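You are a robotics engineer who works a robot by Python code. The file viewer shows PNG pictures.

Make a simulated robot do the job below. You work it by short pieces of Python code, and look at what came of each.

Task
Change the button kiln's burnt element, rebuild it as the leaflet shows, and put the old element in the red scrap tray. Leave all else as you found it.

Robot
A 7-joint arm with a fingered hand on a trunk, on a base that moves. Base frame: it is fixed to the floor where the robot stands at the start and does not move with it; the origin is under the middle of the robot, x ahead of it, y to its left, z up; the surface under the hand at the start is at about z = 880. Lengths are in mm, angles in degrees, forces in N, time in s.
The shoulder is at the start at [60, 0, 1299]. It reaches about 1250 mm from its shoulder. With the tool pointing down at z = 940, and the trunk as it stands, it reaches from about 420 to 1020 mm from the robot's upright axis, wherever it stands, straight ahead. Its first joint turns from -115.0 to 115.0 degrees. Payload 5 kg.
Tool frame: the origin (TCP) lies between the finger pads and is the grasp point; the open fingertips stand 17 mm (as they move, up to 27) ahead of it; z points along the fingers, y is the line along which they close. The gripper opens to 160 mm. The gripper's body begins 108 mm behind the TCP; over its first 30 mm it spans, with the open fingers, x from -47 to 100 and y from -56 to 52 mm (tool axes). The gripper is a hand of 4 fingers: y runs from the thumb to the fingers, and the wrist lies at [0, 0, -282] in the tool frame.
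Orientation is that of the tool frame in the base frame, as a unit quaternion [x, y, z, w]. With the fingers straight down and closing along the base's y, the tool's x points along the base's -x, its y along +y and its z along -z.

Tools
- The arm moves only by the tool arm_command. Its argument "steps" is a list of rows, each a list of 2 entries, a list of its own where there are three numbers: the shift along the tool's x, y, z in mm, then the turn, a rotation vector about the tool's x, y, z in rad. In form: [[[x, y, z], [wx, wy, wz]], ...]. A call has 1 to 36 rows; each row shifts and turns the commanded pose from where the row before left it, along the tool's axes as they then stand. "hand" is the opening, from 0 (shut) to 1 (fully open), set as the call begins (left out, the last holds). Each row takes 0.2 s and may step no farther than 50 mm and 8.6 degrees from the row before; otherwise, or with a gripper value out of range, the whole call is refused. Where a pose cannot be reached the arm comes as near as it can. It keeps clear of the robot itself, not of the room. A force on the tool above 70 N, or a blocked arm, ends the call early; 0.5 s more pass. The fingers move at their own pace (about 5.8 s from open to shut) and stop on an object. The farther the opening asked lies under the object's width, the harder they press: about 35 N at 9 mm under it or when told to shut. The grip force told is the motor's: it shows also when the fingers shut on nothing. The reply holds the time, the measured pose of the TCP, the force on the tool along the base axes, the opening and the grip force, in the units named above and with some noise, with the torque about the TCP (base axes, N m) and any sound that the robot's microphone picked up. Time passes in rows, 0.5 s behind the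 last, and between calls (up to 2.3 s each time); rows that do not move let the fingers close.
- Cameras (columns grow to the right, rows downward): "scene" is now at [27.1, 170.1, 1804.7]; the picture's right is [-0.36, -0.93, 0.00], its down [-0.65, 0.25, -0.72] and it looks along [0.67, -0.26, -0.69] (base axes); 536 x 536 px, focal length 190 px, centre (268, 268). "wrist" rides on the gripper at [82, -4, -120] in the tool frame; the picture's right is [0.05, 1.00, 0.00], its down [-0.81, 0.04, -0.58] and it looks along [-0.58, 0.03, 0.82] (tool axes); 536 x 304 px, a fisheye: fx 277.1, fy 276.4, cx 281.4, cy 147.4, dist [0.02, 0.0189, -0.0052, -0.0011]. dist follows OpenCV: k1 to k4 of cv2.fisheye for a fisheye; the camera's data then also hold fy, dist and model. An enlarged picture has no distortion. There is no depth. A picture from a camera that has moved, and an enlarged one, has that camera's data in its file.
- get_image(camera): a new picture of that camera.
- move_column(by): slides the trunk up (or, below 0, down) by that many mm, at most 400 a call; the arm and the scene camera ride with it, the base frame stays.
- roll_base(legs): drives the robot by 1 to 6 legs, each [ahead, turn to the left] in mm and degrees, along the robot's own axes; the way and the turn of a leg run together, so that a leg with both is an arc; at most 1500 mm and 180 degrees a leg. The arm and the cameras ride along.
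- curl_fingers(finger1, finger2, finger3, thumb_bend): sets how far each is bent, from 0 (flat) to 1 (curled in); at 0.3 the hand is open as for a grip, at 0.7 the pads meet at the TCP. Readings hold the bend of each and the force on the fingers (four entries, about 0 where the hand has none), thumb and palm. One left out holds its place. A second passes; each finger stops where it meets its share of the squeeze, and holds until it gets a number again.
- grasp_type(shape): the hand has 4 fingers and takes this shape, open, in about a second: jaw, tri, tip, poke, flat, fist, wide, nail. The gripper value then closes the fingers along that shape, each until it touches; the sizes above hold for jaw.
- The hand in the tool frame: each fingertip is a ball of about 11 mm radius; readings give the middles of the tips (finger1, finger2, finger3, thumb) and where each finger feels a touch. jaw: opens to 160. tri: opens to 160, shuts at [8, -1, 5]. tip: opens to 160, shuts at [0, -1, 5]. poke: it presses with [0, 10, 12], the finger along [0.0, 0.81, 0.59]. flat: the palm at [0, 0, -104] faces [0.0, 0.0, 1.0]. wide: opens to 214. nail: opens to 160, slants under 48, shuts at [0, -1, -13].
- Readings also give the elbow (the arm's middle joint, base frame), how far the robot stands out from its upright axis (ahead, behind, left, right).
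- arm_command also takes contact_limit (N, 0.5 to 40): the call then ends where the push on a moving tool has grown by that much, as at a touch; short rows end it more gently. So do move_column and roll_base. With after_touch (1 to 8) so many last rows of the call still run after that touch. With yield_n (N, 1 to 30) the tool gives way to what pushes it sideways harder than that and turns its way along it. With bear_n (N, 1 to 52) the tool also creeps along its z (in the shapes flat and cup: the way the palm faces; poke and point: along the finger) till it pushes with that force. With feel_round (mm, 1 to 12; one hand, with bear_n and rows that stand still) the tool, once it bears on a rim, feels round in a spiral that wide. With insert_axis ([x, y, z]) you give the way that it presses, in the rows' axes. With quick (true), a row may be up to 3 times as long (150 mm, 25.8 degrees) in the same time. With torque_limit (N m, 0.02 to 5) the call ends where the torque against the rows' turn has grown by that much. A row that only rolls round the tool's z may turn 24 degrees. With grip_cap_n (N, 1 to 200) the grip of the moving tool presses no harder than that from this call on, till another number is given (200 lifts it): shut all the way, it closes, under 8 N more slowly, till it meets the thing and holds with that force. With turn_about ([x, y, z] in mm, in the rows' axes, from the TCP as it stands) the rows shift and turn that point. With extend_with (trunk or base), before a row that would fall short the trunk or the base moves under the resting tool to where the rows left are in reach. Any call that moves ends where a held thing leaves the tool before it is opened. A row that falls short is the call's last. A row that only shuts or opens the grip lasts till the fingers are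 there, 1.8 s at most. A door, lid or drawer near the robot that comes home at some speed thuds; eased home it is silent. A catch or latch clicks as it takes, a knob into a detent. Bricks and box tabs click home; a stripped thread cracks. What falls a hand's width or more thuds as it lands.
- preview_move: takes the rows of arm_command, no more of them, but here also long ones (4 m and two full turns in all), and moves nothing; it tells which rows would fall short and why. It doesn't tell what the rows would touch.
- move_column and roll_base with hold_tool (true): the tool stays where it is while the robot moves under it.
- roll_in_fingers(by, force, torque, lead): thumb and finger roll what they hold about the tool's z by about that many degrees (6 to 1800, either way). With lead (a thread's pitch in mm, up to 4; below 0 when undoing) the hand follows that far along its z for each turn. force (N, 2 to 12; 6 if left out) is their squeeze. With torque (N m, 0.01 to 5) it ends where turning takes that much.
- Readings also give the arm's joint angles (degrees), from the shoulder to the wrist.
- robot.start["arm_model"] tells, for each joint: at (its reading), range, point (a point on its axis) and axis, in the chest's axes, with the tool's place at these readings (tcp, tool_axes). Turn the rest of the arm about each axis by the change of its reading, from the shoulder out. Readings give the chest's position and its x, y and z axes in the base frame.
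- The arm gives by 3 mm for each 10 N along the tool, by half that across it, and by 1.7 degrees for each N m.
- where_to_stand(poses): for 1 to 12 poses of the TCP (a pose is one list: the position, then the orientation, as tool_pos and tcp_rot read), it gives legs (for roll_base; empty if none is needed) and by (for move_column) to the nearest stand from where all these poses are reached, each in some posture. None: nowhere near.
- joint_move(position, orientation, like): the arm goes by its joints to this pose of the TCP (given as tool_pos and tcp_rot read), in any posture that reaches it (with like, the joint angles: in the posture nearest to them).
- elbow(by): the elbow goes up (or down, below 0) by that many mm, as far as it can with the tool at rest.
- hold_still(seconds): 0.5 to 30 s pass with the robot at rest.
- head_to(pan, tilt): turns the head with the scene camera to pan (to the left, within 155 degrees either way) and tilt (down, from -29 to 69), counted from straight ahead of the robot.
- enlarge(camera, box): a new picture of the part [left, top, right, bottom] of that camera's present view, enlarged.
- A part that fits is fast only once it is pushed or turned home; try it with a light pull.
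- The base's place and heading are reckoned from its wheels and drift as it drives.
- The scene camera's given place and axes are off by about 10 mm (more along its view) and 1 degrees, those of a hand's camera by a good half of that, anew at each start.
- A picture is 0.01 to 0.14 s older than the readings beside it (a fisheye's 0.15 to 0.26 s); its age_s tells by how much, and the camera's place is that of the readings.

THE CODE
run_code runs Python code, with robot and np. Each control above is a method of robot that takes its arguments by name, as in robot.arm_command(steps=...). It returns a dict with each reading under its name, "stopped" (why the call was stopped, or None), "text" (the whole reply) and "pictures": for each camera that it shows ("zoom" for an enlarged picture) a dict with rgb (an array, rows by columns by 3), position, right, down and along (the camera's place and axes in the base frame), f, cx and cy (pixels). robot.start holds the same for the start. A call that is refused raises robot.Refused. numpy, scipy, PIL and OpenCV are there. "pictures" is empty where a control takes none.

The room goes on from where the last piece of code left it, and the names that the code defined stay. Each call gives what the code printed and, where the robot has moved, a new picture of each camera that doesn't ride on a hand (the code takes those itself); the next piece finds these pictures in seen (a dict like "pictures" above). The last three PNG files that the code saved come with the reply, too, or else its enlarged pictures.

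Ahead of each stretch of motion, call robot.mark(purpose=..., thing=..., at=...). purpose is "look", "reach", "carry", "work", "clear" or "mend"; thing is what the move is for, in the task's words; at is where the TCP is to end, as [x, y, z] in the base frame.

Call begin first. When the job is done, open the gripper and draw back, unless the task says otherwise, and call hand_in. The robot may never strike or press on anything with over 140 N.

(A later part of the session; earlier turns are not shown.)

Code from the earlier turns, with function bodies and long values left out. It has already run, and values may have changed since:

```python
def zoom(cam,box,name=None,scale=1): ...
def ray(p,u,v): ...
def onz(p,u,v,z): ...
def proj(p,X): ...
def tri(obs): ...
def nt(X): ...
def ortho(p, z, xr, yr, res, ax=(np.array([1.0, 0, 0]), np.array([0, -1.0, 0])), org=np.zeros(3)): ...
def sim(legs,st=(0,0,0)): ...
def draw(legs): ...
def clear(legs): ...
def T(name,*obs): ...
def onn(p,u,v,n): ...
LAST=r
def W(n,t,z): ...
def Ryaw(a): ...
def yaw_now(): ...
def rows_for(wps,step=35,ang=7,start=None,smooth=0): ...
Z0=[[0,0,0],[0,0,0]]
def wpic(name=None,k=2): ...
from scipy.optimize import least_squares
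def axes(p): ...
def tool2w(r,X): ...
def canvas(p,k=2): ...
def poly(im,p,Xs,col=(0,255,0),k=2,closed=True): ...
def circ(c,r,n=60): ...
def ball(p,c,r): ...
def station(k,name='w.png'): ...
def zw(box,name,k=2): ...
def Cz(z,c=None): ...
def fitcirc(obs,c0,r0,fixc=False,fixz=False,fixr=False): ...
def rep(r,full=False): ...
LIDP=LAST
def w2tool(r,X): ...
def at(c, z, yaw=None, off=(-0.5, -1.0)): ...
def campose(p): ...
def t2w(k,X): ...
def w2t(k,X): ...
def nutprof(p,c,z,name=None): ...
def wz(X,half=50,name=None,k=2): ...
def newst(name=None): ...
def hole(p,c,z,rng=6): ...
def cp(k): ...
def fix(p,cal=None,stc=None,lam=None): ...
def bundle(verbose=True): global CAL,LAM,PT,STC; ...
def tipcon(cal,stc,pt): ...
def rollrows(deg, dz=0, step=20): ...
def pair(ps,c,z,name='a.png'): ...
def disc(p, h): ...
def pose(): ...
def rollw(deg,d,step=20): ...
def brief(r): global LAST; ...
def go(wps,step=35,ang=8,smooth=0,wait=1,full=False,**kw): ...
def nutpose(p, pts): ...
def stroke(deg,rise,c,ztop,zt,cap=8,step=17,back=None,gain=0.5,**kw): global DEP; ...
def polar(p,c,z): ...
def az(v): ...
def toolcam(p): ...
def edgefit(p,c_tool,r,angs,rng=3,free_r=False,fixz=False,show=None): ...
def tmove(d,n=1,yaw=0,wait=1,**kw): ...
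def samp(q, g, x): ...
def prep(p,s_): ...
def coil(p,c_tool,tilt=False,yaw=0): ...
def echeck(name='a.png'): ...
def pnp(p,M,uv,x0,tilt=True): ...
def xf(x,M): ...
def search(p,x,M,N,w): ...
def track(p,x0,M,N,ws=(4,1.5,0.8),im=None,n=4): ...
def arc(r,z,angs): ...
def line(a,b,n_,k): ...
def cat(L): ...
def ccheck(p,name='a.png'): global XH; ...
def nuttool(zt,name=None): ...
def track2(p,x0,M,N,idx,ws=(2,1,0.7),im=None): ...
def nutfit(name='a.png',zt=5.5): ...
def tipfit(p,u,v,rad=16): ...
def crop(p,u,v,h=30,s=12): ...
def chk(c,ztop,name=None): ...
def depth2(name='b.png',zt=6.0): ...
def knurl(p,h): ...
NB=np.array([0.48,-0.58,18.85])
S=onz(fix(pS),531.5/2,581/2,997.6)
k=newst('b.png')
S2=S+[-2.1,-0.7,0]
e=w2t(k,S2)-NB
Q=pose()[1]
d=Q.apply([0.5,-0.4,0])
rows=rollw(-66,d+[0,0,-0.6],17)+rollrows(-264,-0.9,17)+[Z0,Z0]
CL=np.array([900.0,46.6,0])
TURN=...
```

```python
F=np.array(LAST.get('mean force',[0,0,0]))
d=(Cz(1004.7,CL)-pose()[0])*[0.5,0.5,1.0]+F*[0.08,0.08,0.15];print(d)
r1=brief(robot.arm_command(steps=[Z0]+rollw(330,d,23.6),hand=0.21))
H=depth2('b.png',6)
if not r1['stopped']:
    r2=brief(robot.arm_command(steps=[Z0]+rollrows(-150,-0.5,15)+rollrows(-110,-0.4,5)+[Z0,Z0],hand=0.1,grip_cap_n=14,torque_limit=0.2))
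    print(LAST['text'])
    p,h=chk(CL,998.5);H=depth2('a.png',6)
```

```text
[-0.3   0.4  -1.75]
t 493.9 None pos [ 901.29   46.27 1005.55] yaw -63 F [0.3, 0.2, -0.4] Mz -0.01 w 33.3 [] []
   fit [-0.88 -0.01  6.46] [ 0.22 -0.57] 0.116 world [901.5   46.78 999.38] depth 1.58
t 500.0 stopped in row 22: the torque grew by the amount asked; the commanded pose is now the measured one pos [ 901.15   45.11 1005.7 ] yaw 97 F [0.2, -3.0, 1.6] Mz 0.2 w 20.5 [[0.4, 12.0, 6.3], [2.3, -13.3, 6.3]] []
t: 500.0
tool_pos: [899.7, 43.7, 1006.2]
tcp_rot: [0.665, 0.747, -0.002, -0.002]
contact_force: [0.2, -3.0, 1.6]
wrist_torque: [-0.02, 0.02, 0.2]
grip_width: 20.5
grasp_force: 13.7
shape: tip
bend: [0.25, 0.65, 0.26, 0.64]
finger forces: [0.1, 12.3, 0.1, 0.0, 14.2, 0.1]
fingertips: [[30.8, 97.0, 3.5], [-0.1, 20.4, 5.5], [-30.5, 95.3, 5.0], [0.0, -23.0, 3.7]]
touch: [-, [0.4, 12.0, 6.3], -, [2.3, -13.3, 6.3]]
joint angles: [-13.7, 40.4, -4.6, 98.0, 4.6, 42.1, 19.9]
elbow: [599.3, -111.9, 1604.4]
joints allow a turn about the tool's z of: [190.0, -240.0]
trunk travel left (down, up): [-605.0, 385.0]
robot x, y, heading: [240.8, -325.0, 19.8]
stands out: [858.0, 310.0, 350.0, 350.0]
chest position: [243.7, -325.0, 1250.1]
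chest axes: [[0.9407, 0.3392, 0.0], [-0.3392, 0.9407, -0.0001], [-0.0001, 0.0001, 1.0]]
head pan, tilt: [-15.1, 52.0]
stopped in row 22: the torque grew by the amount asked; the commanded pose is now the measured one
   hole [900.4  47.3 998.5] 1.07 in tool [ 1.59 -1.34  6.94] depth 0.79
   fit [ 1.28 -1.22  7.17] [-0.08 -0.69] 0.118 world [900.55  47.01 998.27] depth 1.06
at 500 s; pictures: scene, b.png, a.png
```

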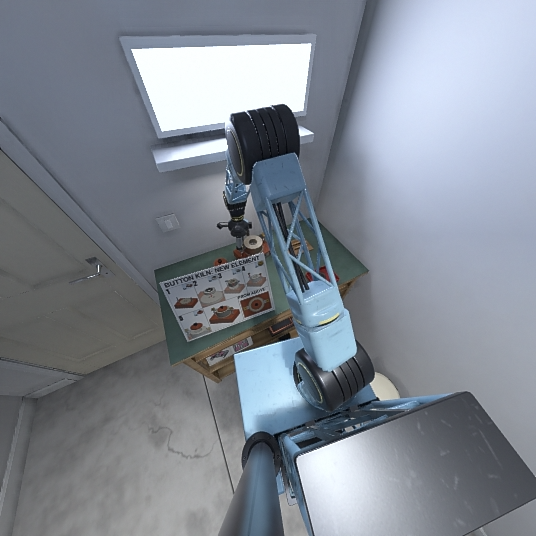

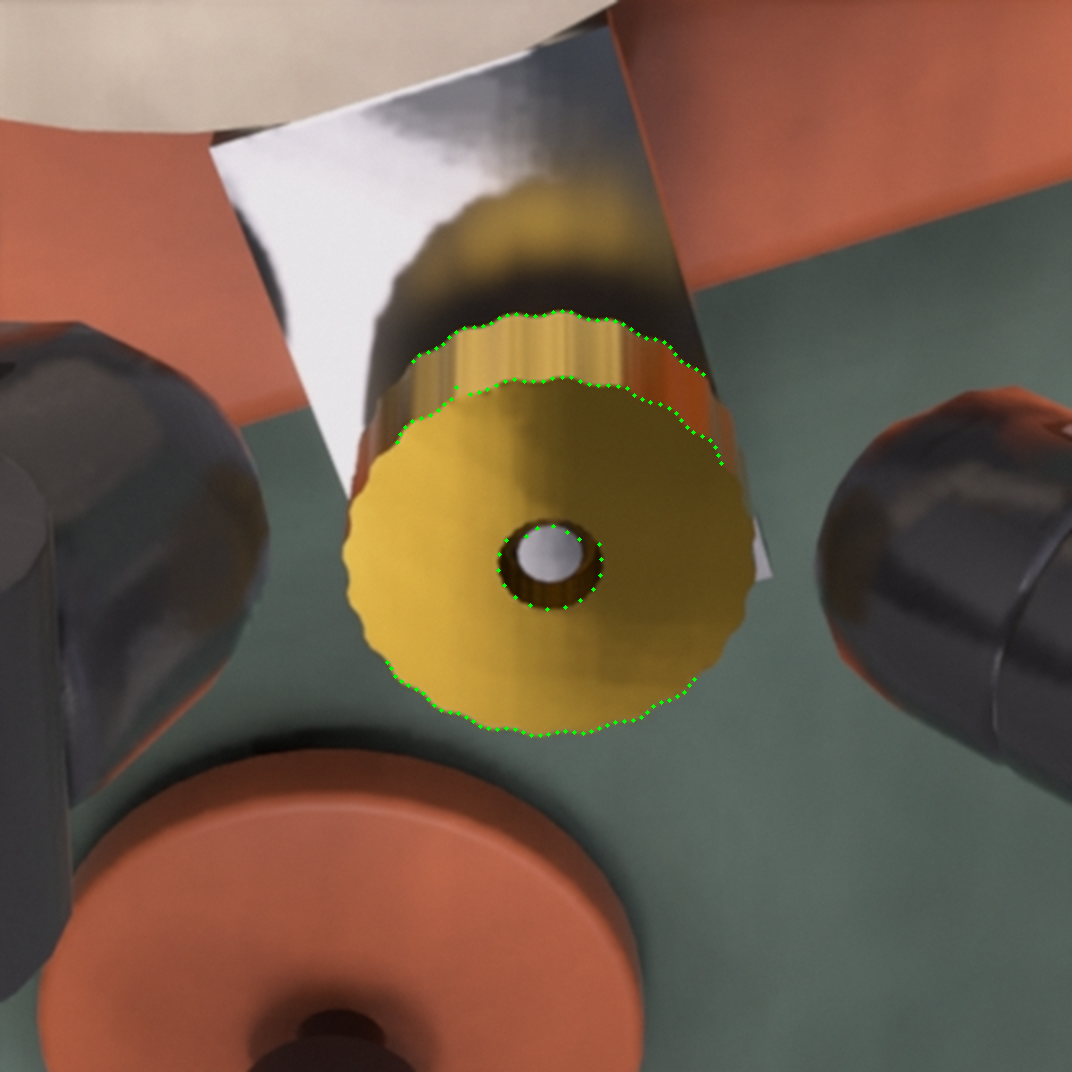

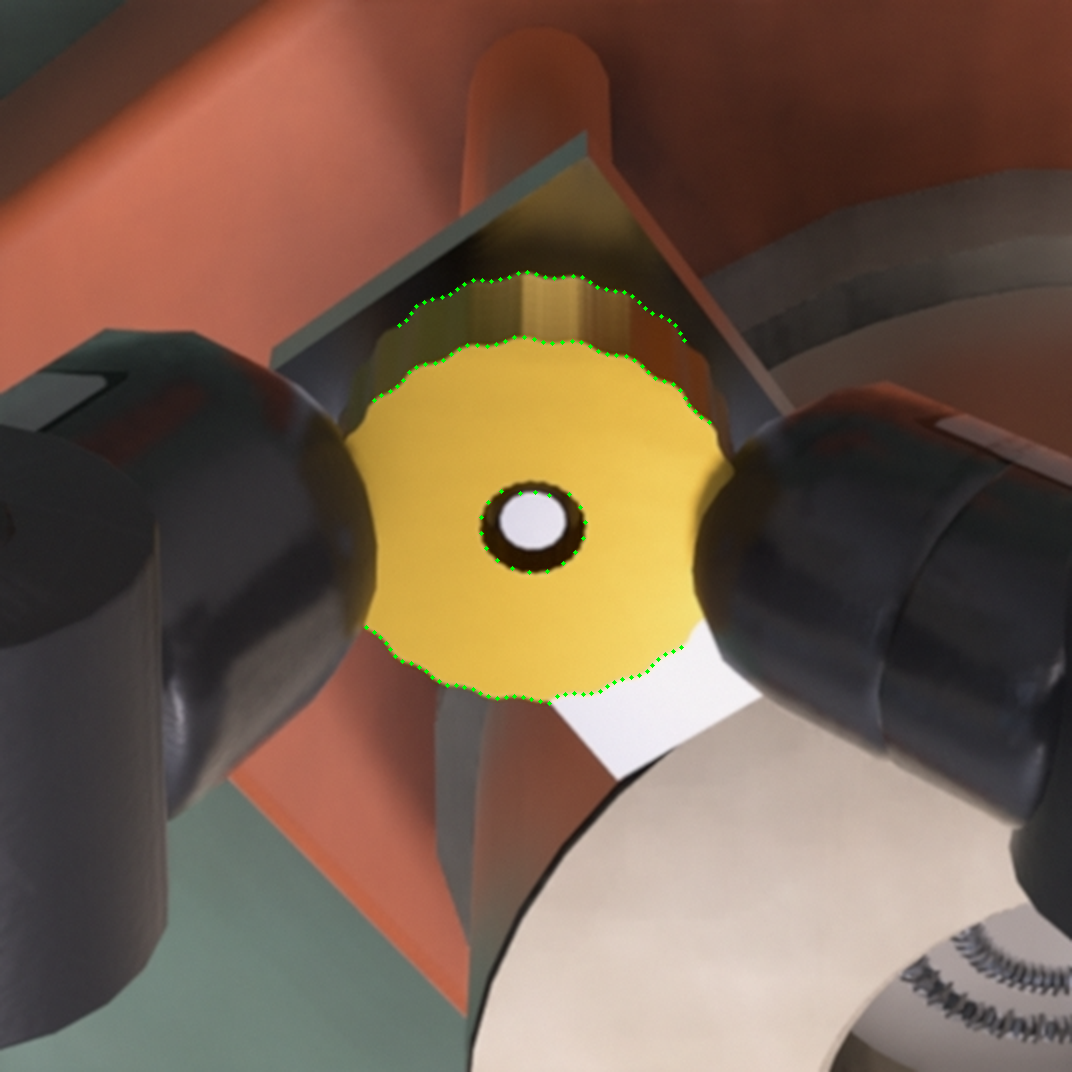

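```python
P=pose()[0]
robot.mark(purpose='clear',thing='left thumb nut',at=(P+[0,0,24]).tolist())
r=rep(robot.arm_command(steps=[Z0,[[0,0,-10],[0,0,0]],[[0,0,-14],[0,0,0]]],hand=0.24))
print(LIDP)
LPk=np.array([854.3,170.5,0])
robot.mark(purpose='reach',thing='lid',at=[854.3,170.5,915.5])
r=go([(W(788,385,1030),-205),(W(806,322,1003),-138),(Cz(948,LPk),-100)],step=30,ang=8.3,smooth=2,wait=2)
k=newst('b.png');p=wz(Cz(900,LPk),70,'a.png');print(pose()[0])
```

```text
t 502.1 stop None | pos [ 899.4   43.9 1030.9] nt [787.63 436.67] yaw 96.2 F [1.1, 0.7, 1.0] M [-0.02, 0.01, 0.01] w 38.2 g 0.1 ff [0.0, 0.1, 0.1, 0.1, 0.0, 0.0]
    {} J7 20.4
{'stopped': "stopped in row 8: the force on the tool changed by as much as was asked; the commanded pose now lies on the row's line, as far along as the tool got", 'text': "t: 37.2\ntool_pos: [854.3, 169.7, 915.2]\ntcp_rot: [0.911, -0.412, 0.002, -0.001]\ncontact_force: [0.0, -0.3, 0.3]\nwrist_torque: [0.02, 0.01, -0.01]\ngrip_width: 19.1\ngrasp_force: 12.1\nshape: tip\nbend: [0.17, 0.65, 0.26, 0.66]\nfinger forces: [0.1, 10.4, 0.1, 0.2, 10.7, 0.0]\nfingertips: [[29.2, 105.7, -0.2], [-0.2, 20.8, 5.8], [-30.2, 94.7, 5.7], [-0.1, -19.5, 3.8]]\ntouch: [-, [0.4, 13.8, 7.4], -, [1.5, -11.0, 5.4]]\njoint angles: [9.3, 61.2, 46.2, 92.1, -54.4, 51.3, -143.3]\nelbow: [739.5, -190.9, 1462.9]\njoints allow a turn about the tool's z of: [360.0, -30.0]\ntrunk travel left (down, up): [-605.0, 385.0]\nrobot x, y, heading: [240.8, -325.0, 19.8]\nstands out: [818.0, 310.0, 350.0, 350.0]\nchest position: [243.4, -325.7, 1249.3]\nchest axes: [[0.9407, 0.3393, -0.0001], [-0.3393, 0.9407, -0.0001], [0.0001, 0.0001, 1.0]]\nhead pan, tilt: [-15.1, 52.0]\nstopped in row 8: the force on the tool changed by as much as was asked; the commanded pose now lies on the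 row's line, as far along as the tool got", 't': 37.2, 'tool_pos': [854.3, 169.7, 915.2], 'tcp_rot': [0.911, -0.412, 0.002, -0.001], 'contact_force': [0.0, -0.3, 0.3], 'wrist_torque': [0.02, 0.01, -0.01], 'grip_width': 19.1, 'grasp_force': 12.1, 'shape': 'tip', 'bend': [0.17, 0.65, 0.26, 0.66], 'finger forces': [0.1, 10.4, 0.1, 0.2, 10.7, 0.0], 'fingertips': [[29.2, 105.7, -0.2], [-0.2, 20.8, 5.8], [-30.2, 94.7, 5.7], [-0.1, -19.5, 3.8]], 'touch': [None, [0.4, 13.8, 7.4], None, [1.5, -11.0, 5.4]], 'joint angles': [9.3, 61.2, 46.2, 92.1, -54.4, 51.3, -143.3], 'elbow': [739.5, -190.9, 1462.9], "joints allow a turn about the tool's z of": [360.0, -30.0], 'trunk travel left (down, up)': [-605.0, 385.0], 'robot x, y, heading': [240.8, -325.0, 19.8], 'stands out': [818.0, 310.0, 350.0, 350.0], 'chest position': [243.4, -325.7, 1249.3], 'chest axes': [[0.9407, 0.3393, -0.0001], [-0.3393, 0.9407, -0.0001], [0.0001, 0.0001, 1.0]], 'head pan, tilt': [-15.1, 52.0], 'stopped in row 8': "the force on the tool changed by as much as was asked; the commanded pose now lies on the row's line, as far along as the tool got", 'pictures': {}}
t 507.2 stop None | pos [854.7 170.3 945.5] nt [816.24 305.67] yaw -100.0 F [0.3, 0.5, -0.4] M [0.0, -0.01, -0.01] w 38.2 g 0.1 ff [0.0, 0.1, 0.1, 0.0, 0.0, 0.0]
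    {'mean force': [0.25, 0.24, -0.46]} J7 -103.4
[854.87 171.27 945.87]
at 507 s; pictures: scene, b.png, a.png
```

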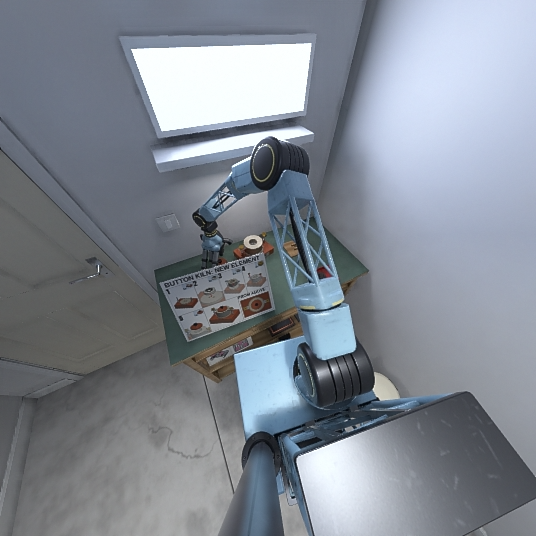

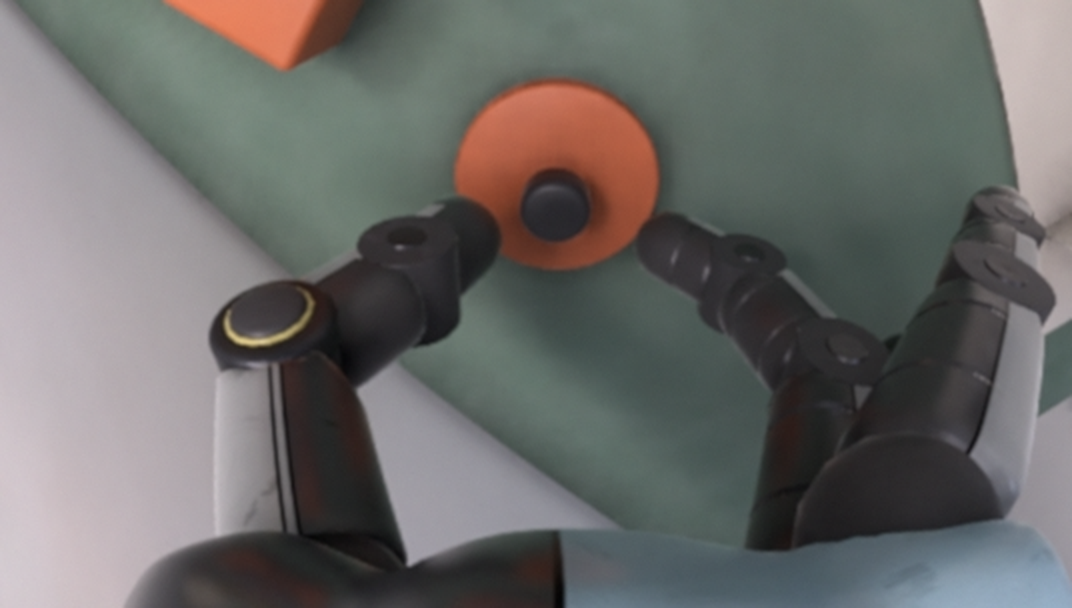

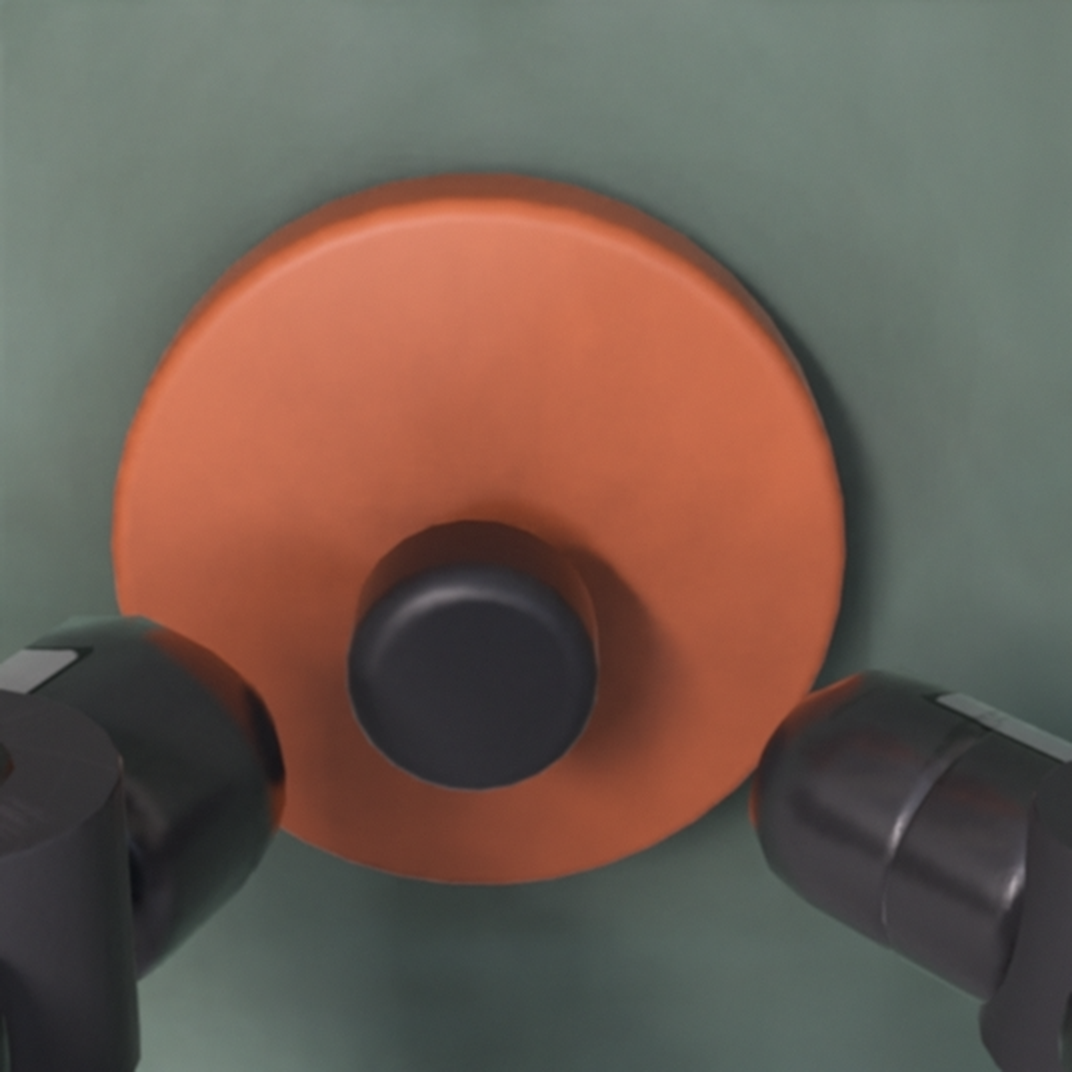

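```python
q=fix(p)
for z in (908,912,916):
    a,b=onz(q,348/2,662/2,z),onz(q,598/2,668/2,z);c=onz(q,473/2,789/2,z);print(z,np.linalg.norm(a-b),w2t(k,(a+b)/2),w2t(k,c)+[11,0,0])
pts=[(113,540),(150,390),(260,262),(470,198),(640,233),(780,370),(845,550),(825,670),(700,805),(480,884),(330,855)]
for z in (890,893,896):
    X=np.array([onz(q,u/2,v/2,z) for u,v in pts]);s_=least_squares(lambda c:np.hypot(X[:,0]-c[0],X[:,1]-c[1])-c[2],[854,170,36]);print(z,s_.x,w2t(k,[s_.x[0],s_.x[1],z]),np.abs(s_.fun).max())
```

```text
908 24.35990292456619 [-4.69 -5.17 38.06] [-7.56 -4.55 38.01]
912 23.7911805245649 [-2.68 -5.18 34.07] [-5.23 -4.57 34.02]
916 23.222458124563612 [-0.68 -5.18 30.08] [-2.9  -4.59 30.02]
890 [860.86 174.27  37.95] [-3.69 -5.23 56.07] 0.9714978428309422
893 [860.62 172.95  37.35] [-2.34 -5.24 53.07] 0.956104177489685
896 [860.38 171.64  36.75] [-1.   -5.24 50.08] 0.9407105124047916
at 507 s; pictures: none, as the robot has not moved
```

```python
r=rep(robot.arm_command(steps=[[[-1.0,-2.8,10],[0,0,0]],[[-0.7,-1.7,11],[0,0,0]],[[0,0,9],[0,0,0]],Z0]))
k=newst();p=wz(t2w(k,[0,0,15]),80,'a.png');print(pose()[0]);print(proj(fix(p),t2w(k,[0,-0.6,2]))*2)
```

```text
t 508.1 stop None | pos [859.8 171.4 917.2] nt [821.16 307.42] yaw -100.1 F [0.0, -0.4, 0.5] M [-0.01, -0.02, 0.0] w 38.2 g 0.0 ff [0.0, 0.1, 0.0, 0.0, 0.1, 0.1]
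    {} J7 -103.1
[860.33 171.76 916.11]
[530.98 630.98]
at 508 s; pictures: scene, a.png
```

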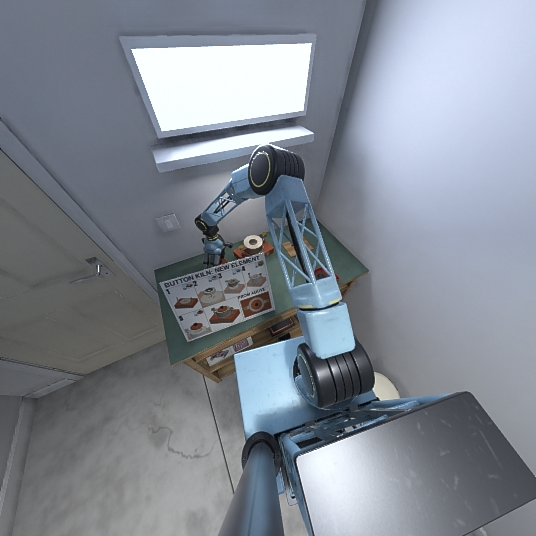

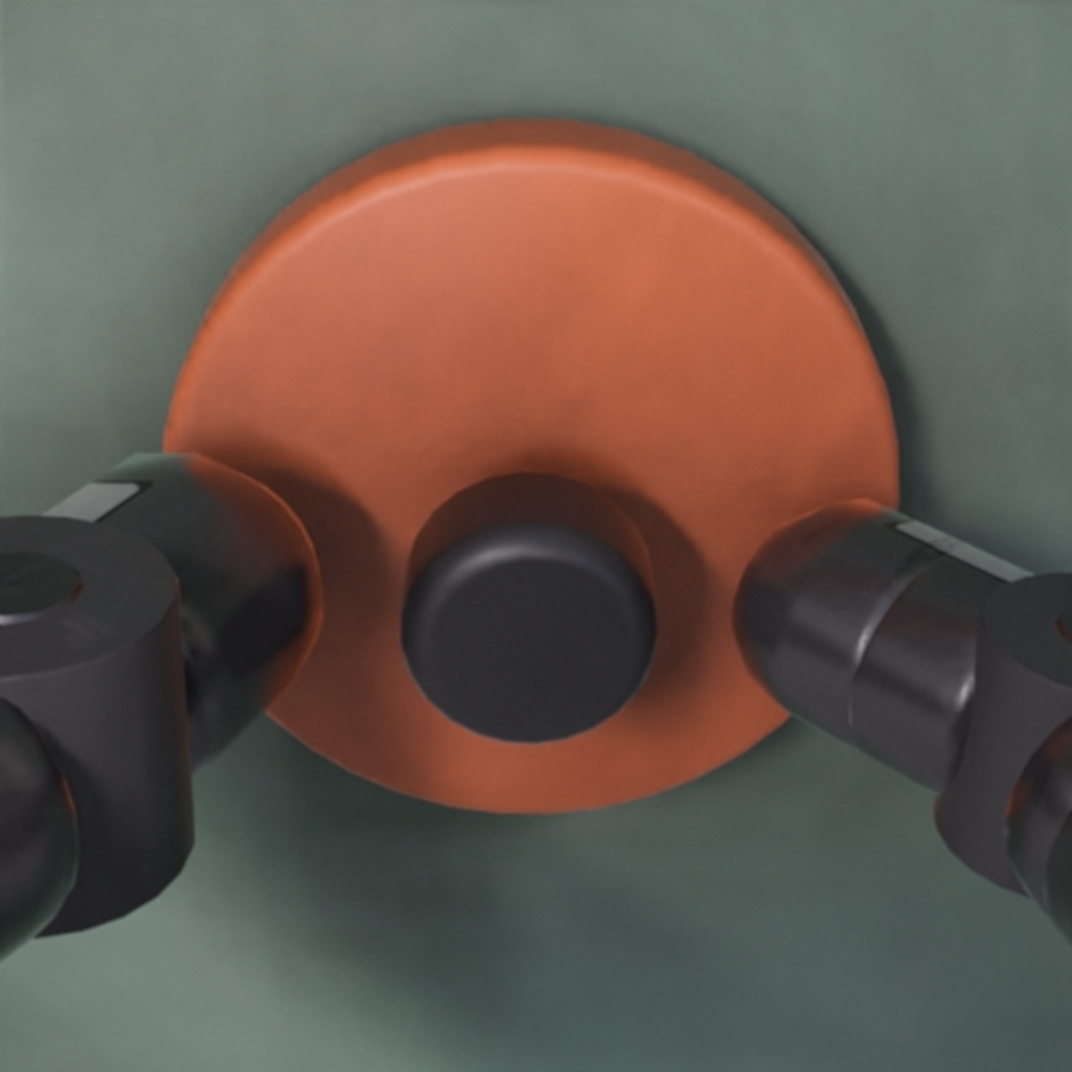

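```python
q=fix(p)
for z in (910,913,916):
    a,b=onz(q,401/2,628/2,z),onz(q,657/2,630/2,z);print(z,np.linalg.norm(a-b),w2t(k,(a+b)/2))
pL0=p
r=rep(robot.arm_command(steps=[[[0,0,0.7],[0,0,0]],Z0,Z0],hand=0.03,grip_cap_n=12))
k=newst();pL1=wz(t2w(k,[0,0,15]),80,'a.png')
if 16<r['grip_width']<25 and not r['stopped']:
    robot.mark(purpose='carry',thing='lid',at=[957.5,-8.5,1014])
    r=tmove([0,0,-30],3,wait=1)
    k=newst();pL2=wz(t2w(k,[0,0,15]),80,'b.png')
```

```text
910 24.10823083370179 [-1.9  -0.69  5.51]
913 23.587647877535968 [-0.1  -0.79  2.52]
916 23.06706492137014 [ 1.69 -0.89 -0.47]
t 509.8 stop None | pos [858.5 171.7 915.2] nt [820.21 306.48] yaw -100.1 F [-0.3, -0.1, -0.9] M [0.01, 0.03, 0.02] w 19.6 g 11.8 ff [0.1, 10.0, 0.0, 0.1, 10.2, 0.0]
    {'mean force': [-0.05, 0.08, -0.22], 'touch': [None, [-0.9, 10.4, 6.9], None, [-0.2, -13.2, 4.8]]} J7 -103.0
t 510.9 stop None | pos [857.5 170.5 947. ] nt [818.73 306.98] yaw -100.0 F [0.4, -0.8, -1.1] M [0.0, -0.01, -0.01] w 19.6 g 12.1 ff [0.0, 10.0, 0.0, 0.1, 10.3, 0.0]
    {'touch': [None, [-0.8, 11.0, 6.5], None, [-0.8, -12.7, 4.4]]} J7 -103.7
at 511 s; pictures: scene, a.png, b.png
```

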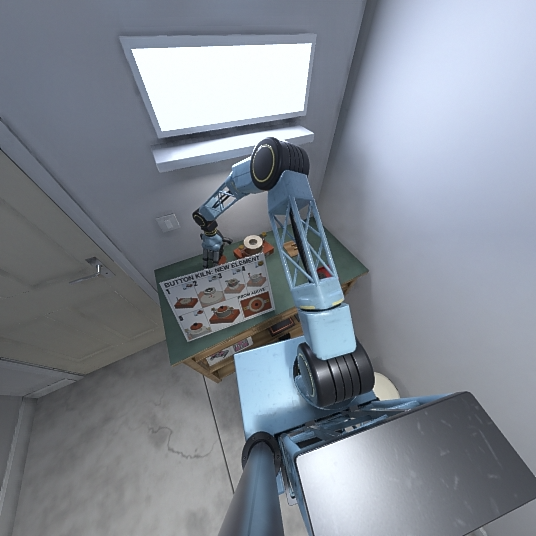

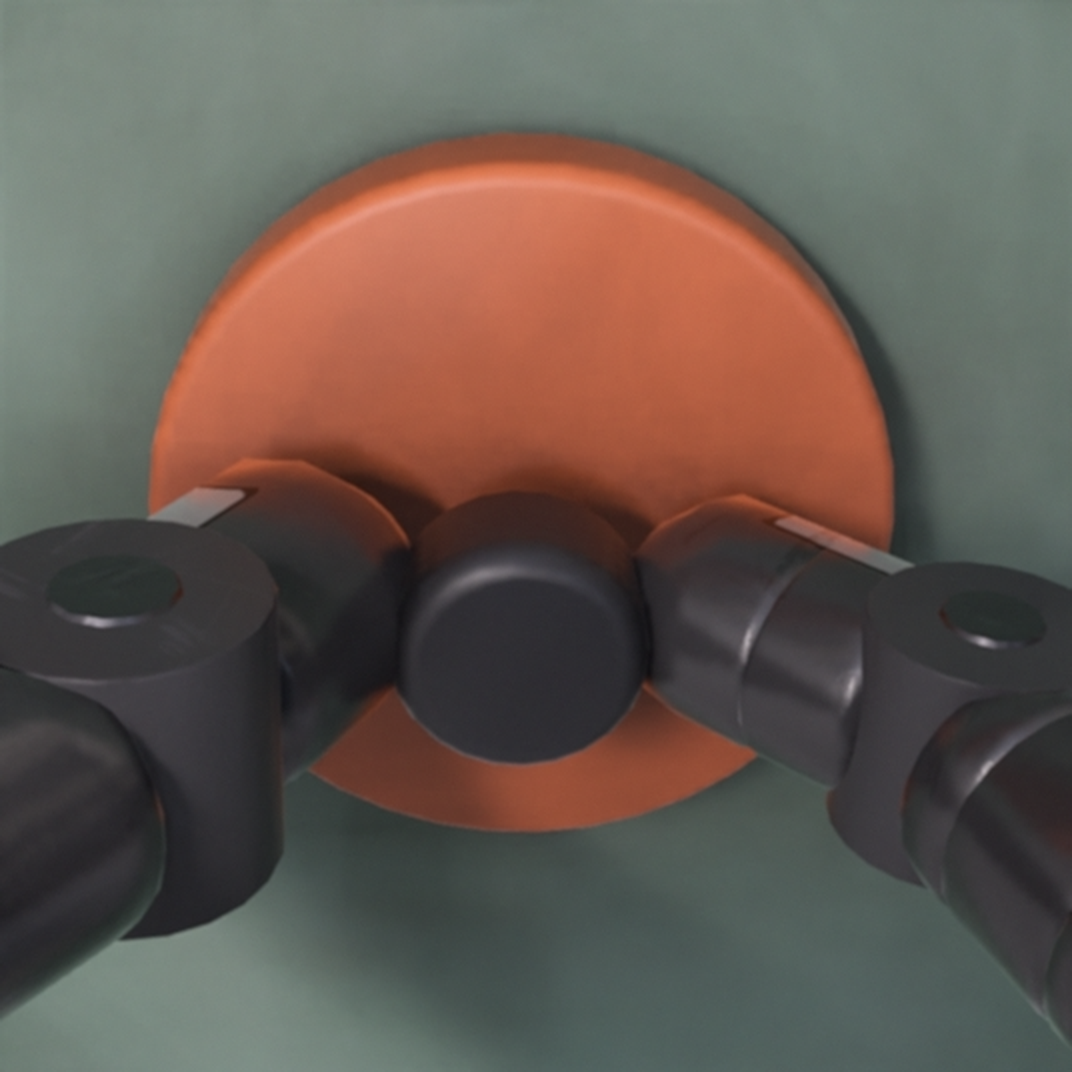

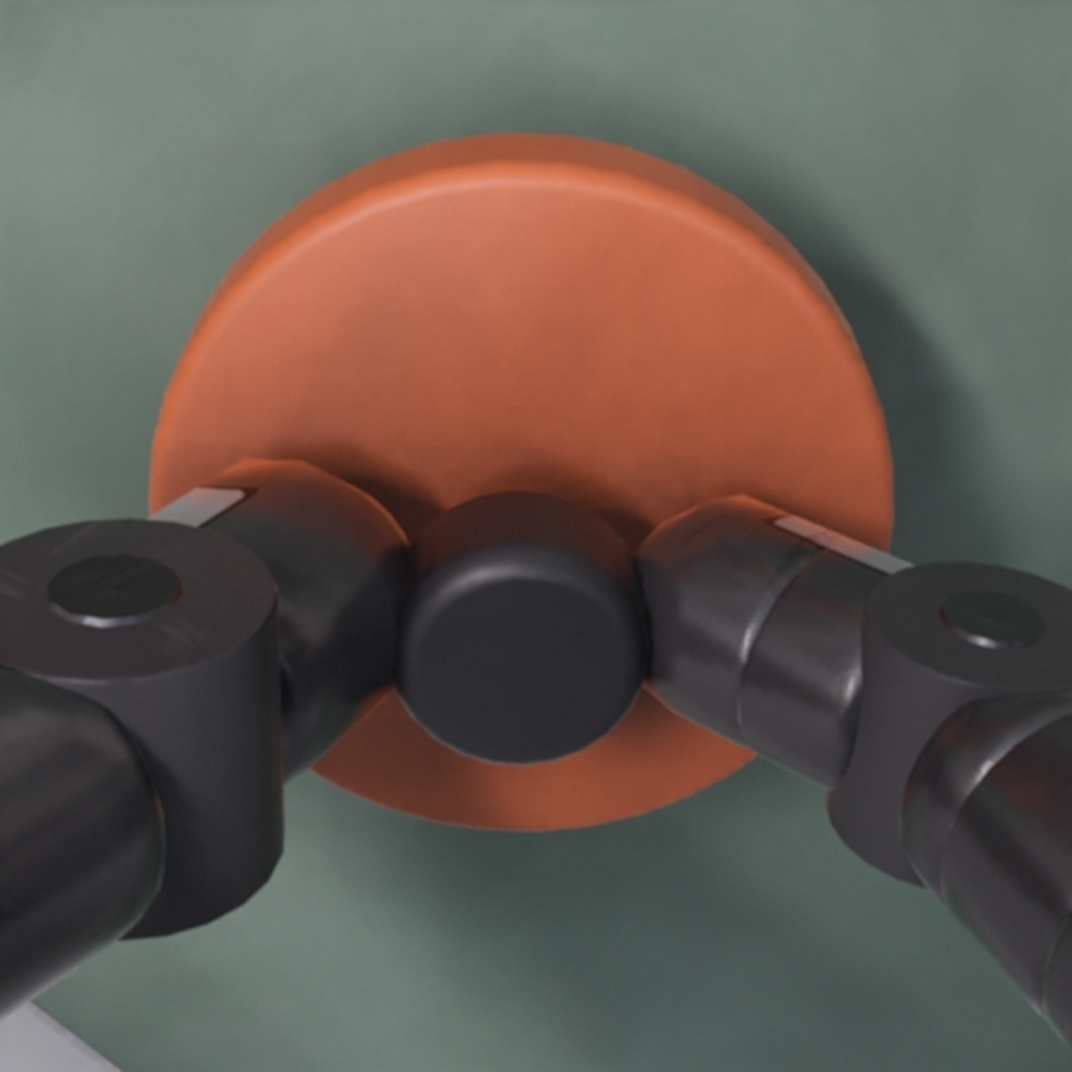

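```python
CC=np.array([958.9,-7.8,0]);LO=(-1.0,-1.5)
r=go([(W(818,318,1022),-99),(W(816,372,1053),-96),(at(CC,1050,-90,LO),-90),(at(CC,1029,-90,LO),None,12)],step=28,smooth=2,wait=2)
k=newst('b.png');p=wz(Cz(985,CC),110,'a.png');print(pose()[0])
```

```text
t 514.2 stop None | pos [ 957.8   -8.6 1028.1] nt [809.6  512.07] yaw -90.3 F [0.4, 0.4, -1.3] M [0.0, 0.02, 0.0] w 19.1 g 11.8 ff [0.0, 9.7, 0.0, 0.1, 10.0, 0.1]
    {'mean force': [-0.1, 0.26, -1.11], 'touch': [None, [-1.6, 10.4, 7.1], None, [0.4, -13.4, 4.5]]} J7 -131.1
[ 959.02   -8.98 1027.33]
at 514 s; pictures: scene, b.png, a.png
```

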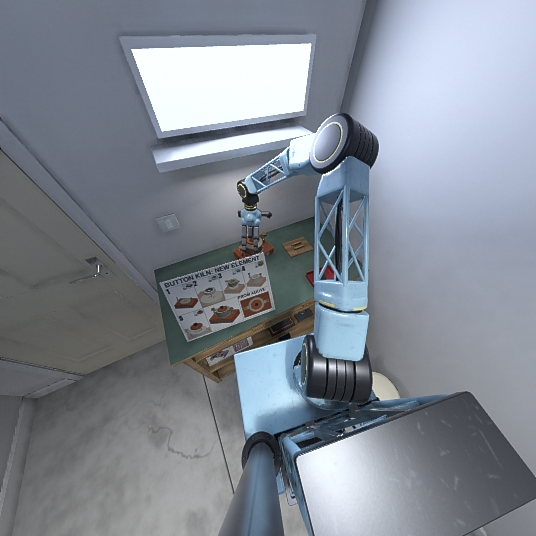

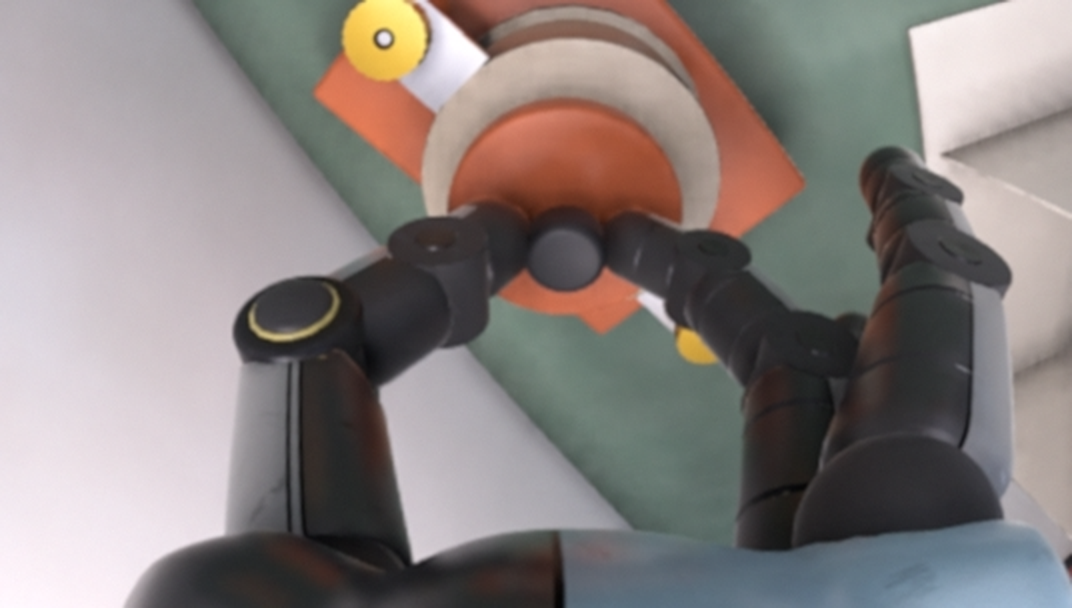

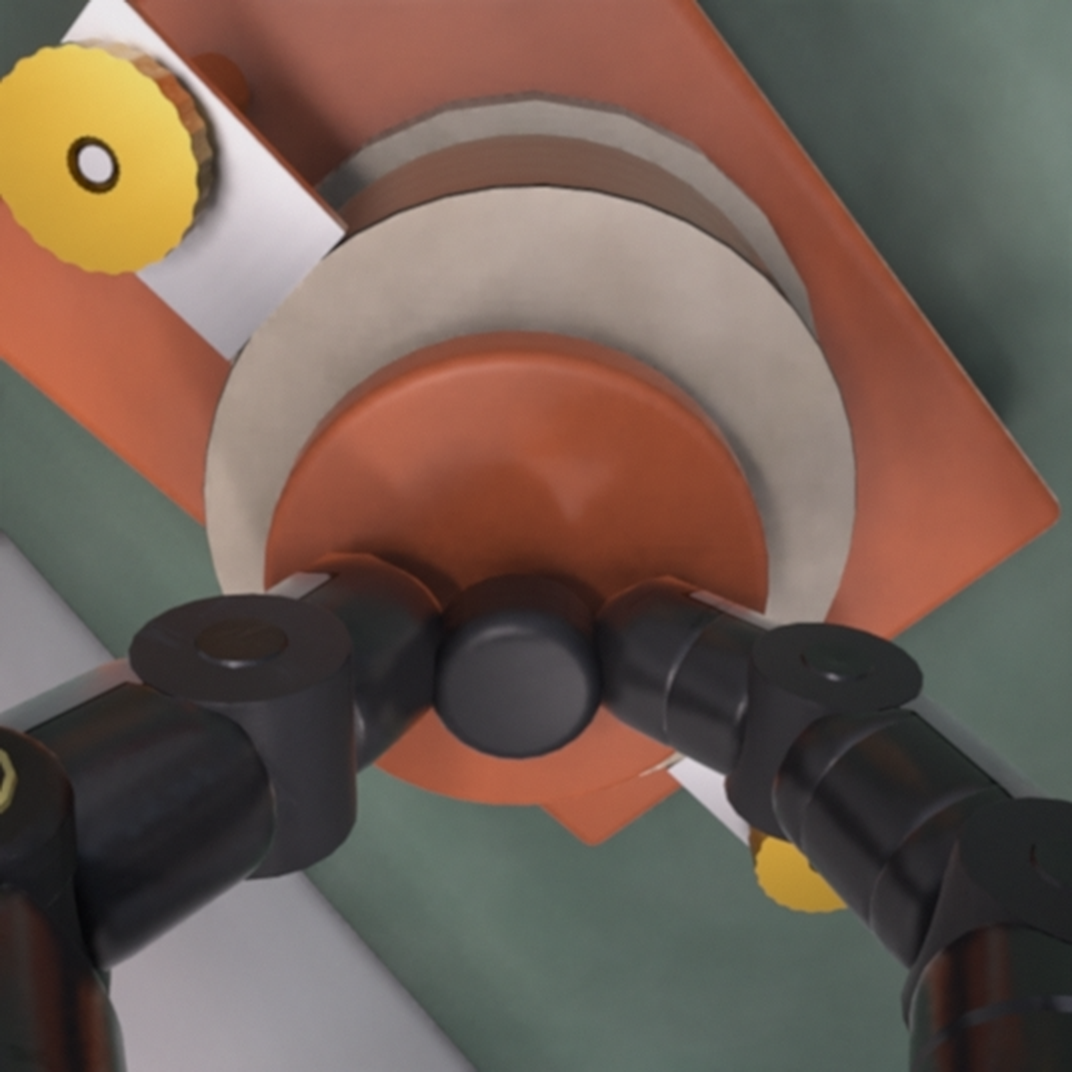

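```python
q=fix(p)
def circ(q,pts,z):
    X=np.array([onz(q,u/2,v/2,z) for u,v in pts]);s_=least_squares(lambda c:np.hypot(X[:,0]-c[0],X[:,1]-c[1])-c[2],[*X[:,:2].mean(0),40]);return s_.x,w2t(q['st'],[s_.x[0],s_.x[1],z]),np.abs(s_.fun).max()
ch=[(218,590),(205,490),(222,395),(280,305),(400,215),(530,186),(650,205),(770,280),(835,375),(856,480),(832,615),(675,762)]
for z in (983,985,987): print('chamber',z,circ(q,ch,z))
for zt in (41,43): print(edgefit(p,[0,0,zt],55,list(range(-100,101,6)),rng=4,free_r=True,fixz=True,show='a.png'))
pl=wz(t2w(k,[0,0,15]),80,'b.png')
for zt in (20,22,24): print(edgefit(pl,[-1,-1.5,zt],37.5,list(range(-84,-62,3))+list(range(62,84,3))+list(range(140,220,5)),rng=3,free_r=True,fixz=True,show='b.png'))
print(w2t(k,onz(q,94/2,164/2,998.3)),onz(q,94/2,164/2,998.3))
```

```text
chamber 983 (array([958.96,  -8.32,  53.09]), array([-0.61,  0.38, 43.92]), np.float64(0.5352504192567835))
chamber 985 (array([959.04,  -9.26,  52.48]), array([ 0.32,  0.31, 41.91]), np.float64(0.5291792168059288))
chamber 987 (array([959.11, -10.2 ,  51.88]), array([ 1.25,  0.25, 39.91]), np.float64(0.5231080102134271))
(array([ 1.79, -0.29, 41.  ]), 0.397, np.float64(54.94))
(array([-0.18,  0.48, 43.  ]), 0.371, np.float64(55.28))
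(array([ 0.04, -1.99, 20.  ]), 0.055, np.float64(36.97))
(array([-1.08, -1.96, 22.  ]), 0.036, np.float64(37.52))
(array([-2.14, -1.91, 24.  ]), 0.042, np.float64(38.07))
[ 54.57 -57.68  27.85] [1016.87  -63.88  998.3 ]
at 514 s; pictures: a.png, b.png
```

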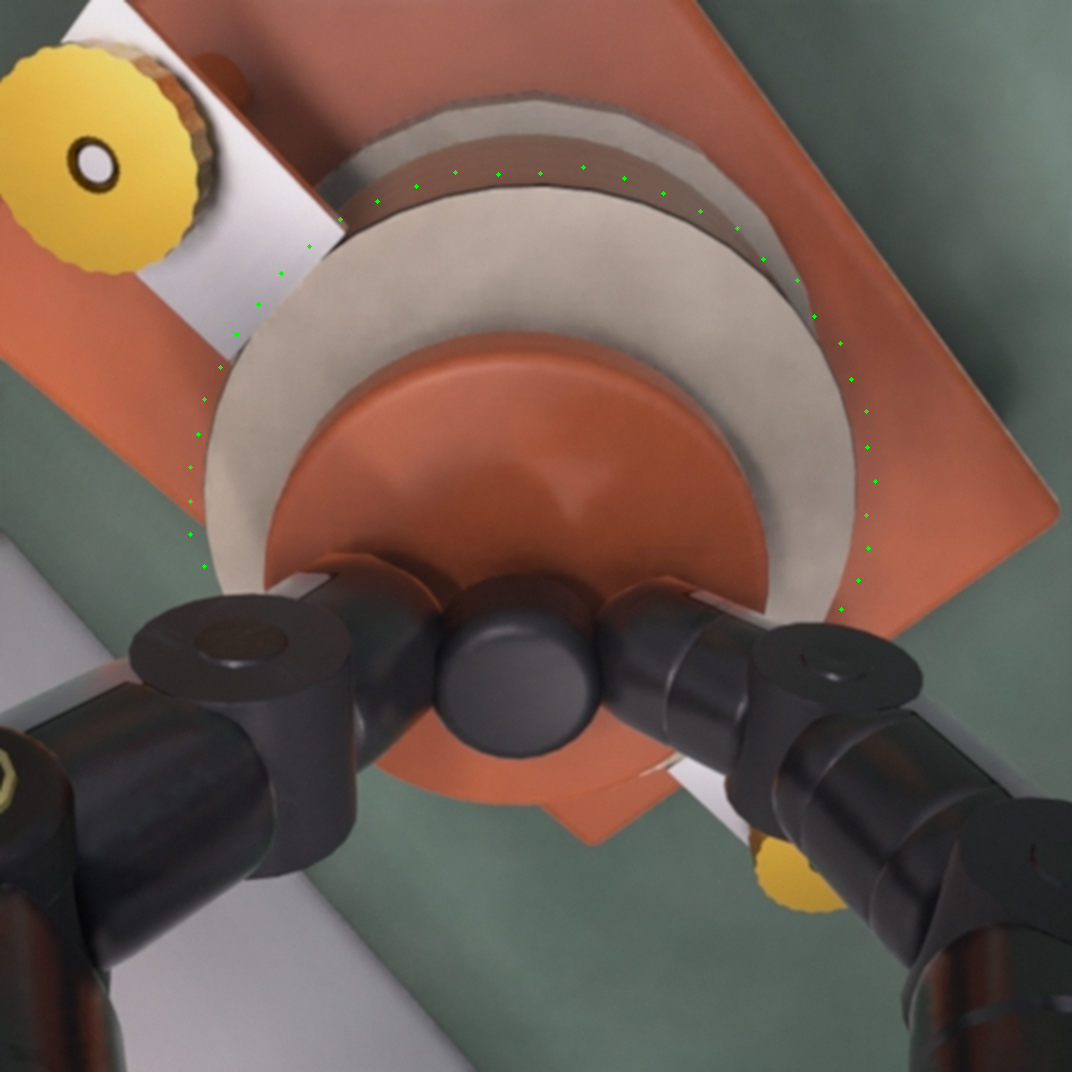

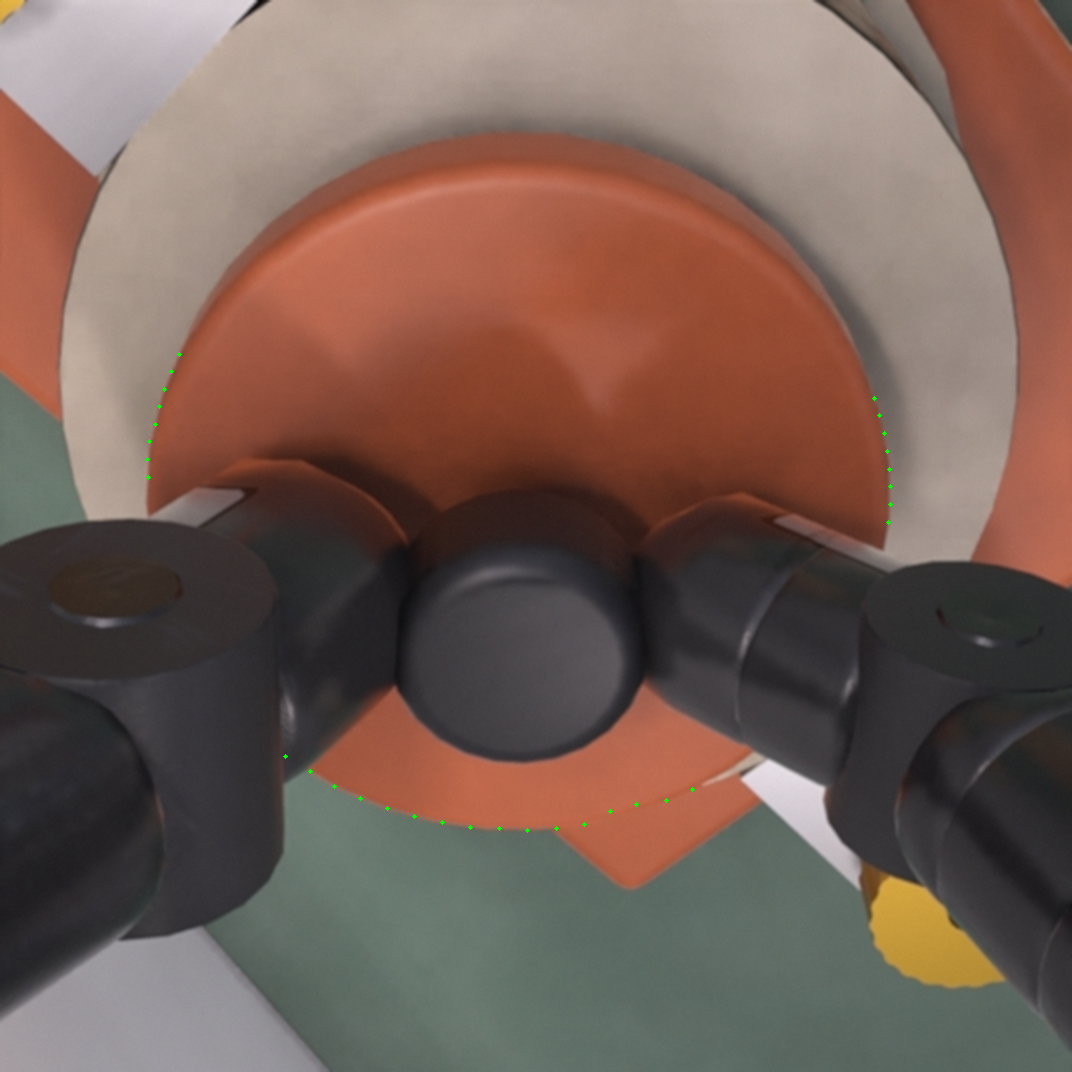

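```python
r=rep(robot.arm_command(steps=[[[0.9,2.0,3.5],[0,0,0]],[[0,0,2.5],[0,0,0]]]+[[[0,0,1.4],[0,0,0]]]*7+[Z0,Z0],contact_limit=3))
k=newst('b.png');p=wz(Cz(985,CC),110,'a.png');print(pose()[0])
print(edgefit(p,[-1,-1.5,pose()[0][2]-985],52.5,list(range(-90,91,6)),rng=2.5,show='a.png'))
pl=wz(t2w(k,[0,0,15]),80,'b.png')
print(edgefit(pl,[-1,-1.5,22],37.5,list(range(-84,-62,3))+list(range(62,84,3))+list(range(140,220,5)),rng=3,free_r=True,fixz=True,show='b.png'))
```

```text
t 516.7 stop stopped in row 10: the force on the tool changed by as much as was asked; the commanded pose now lies on the row's line, as far along as the tool got | pos [ 956.7  -10.4 1015.3] nt [807.71 513.02] yaw -90.2 F [-0.2, -0.4, 1.1] M [-0.01, 0.01, -0.02] w 19.2 g 12.5 ff [0.0, 10.5, 0.0, 0.0, 10.7, 0.0]
    {'touch': [None, [-1.0, 11.1, 7.7], None, [-0.4, -12.8, 5.0]]} J7 -130.6
    ["stopped in row 10: the force on the tool changed by as much as was asked; the commanded pose now lies on the row's line, as far along as the tool got"]
[ 956.82   -9.91 1015.21]
(array([-1.36, -1.6 , 30.49]), 0.05, np.float64(52.5))
(array([-0.84, -1.79, 22.  ]), 0.04, np.float64(37.5))
at 517 s; pictures: scene, a.png, b.png
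```

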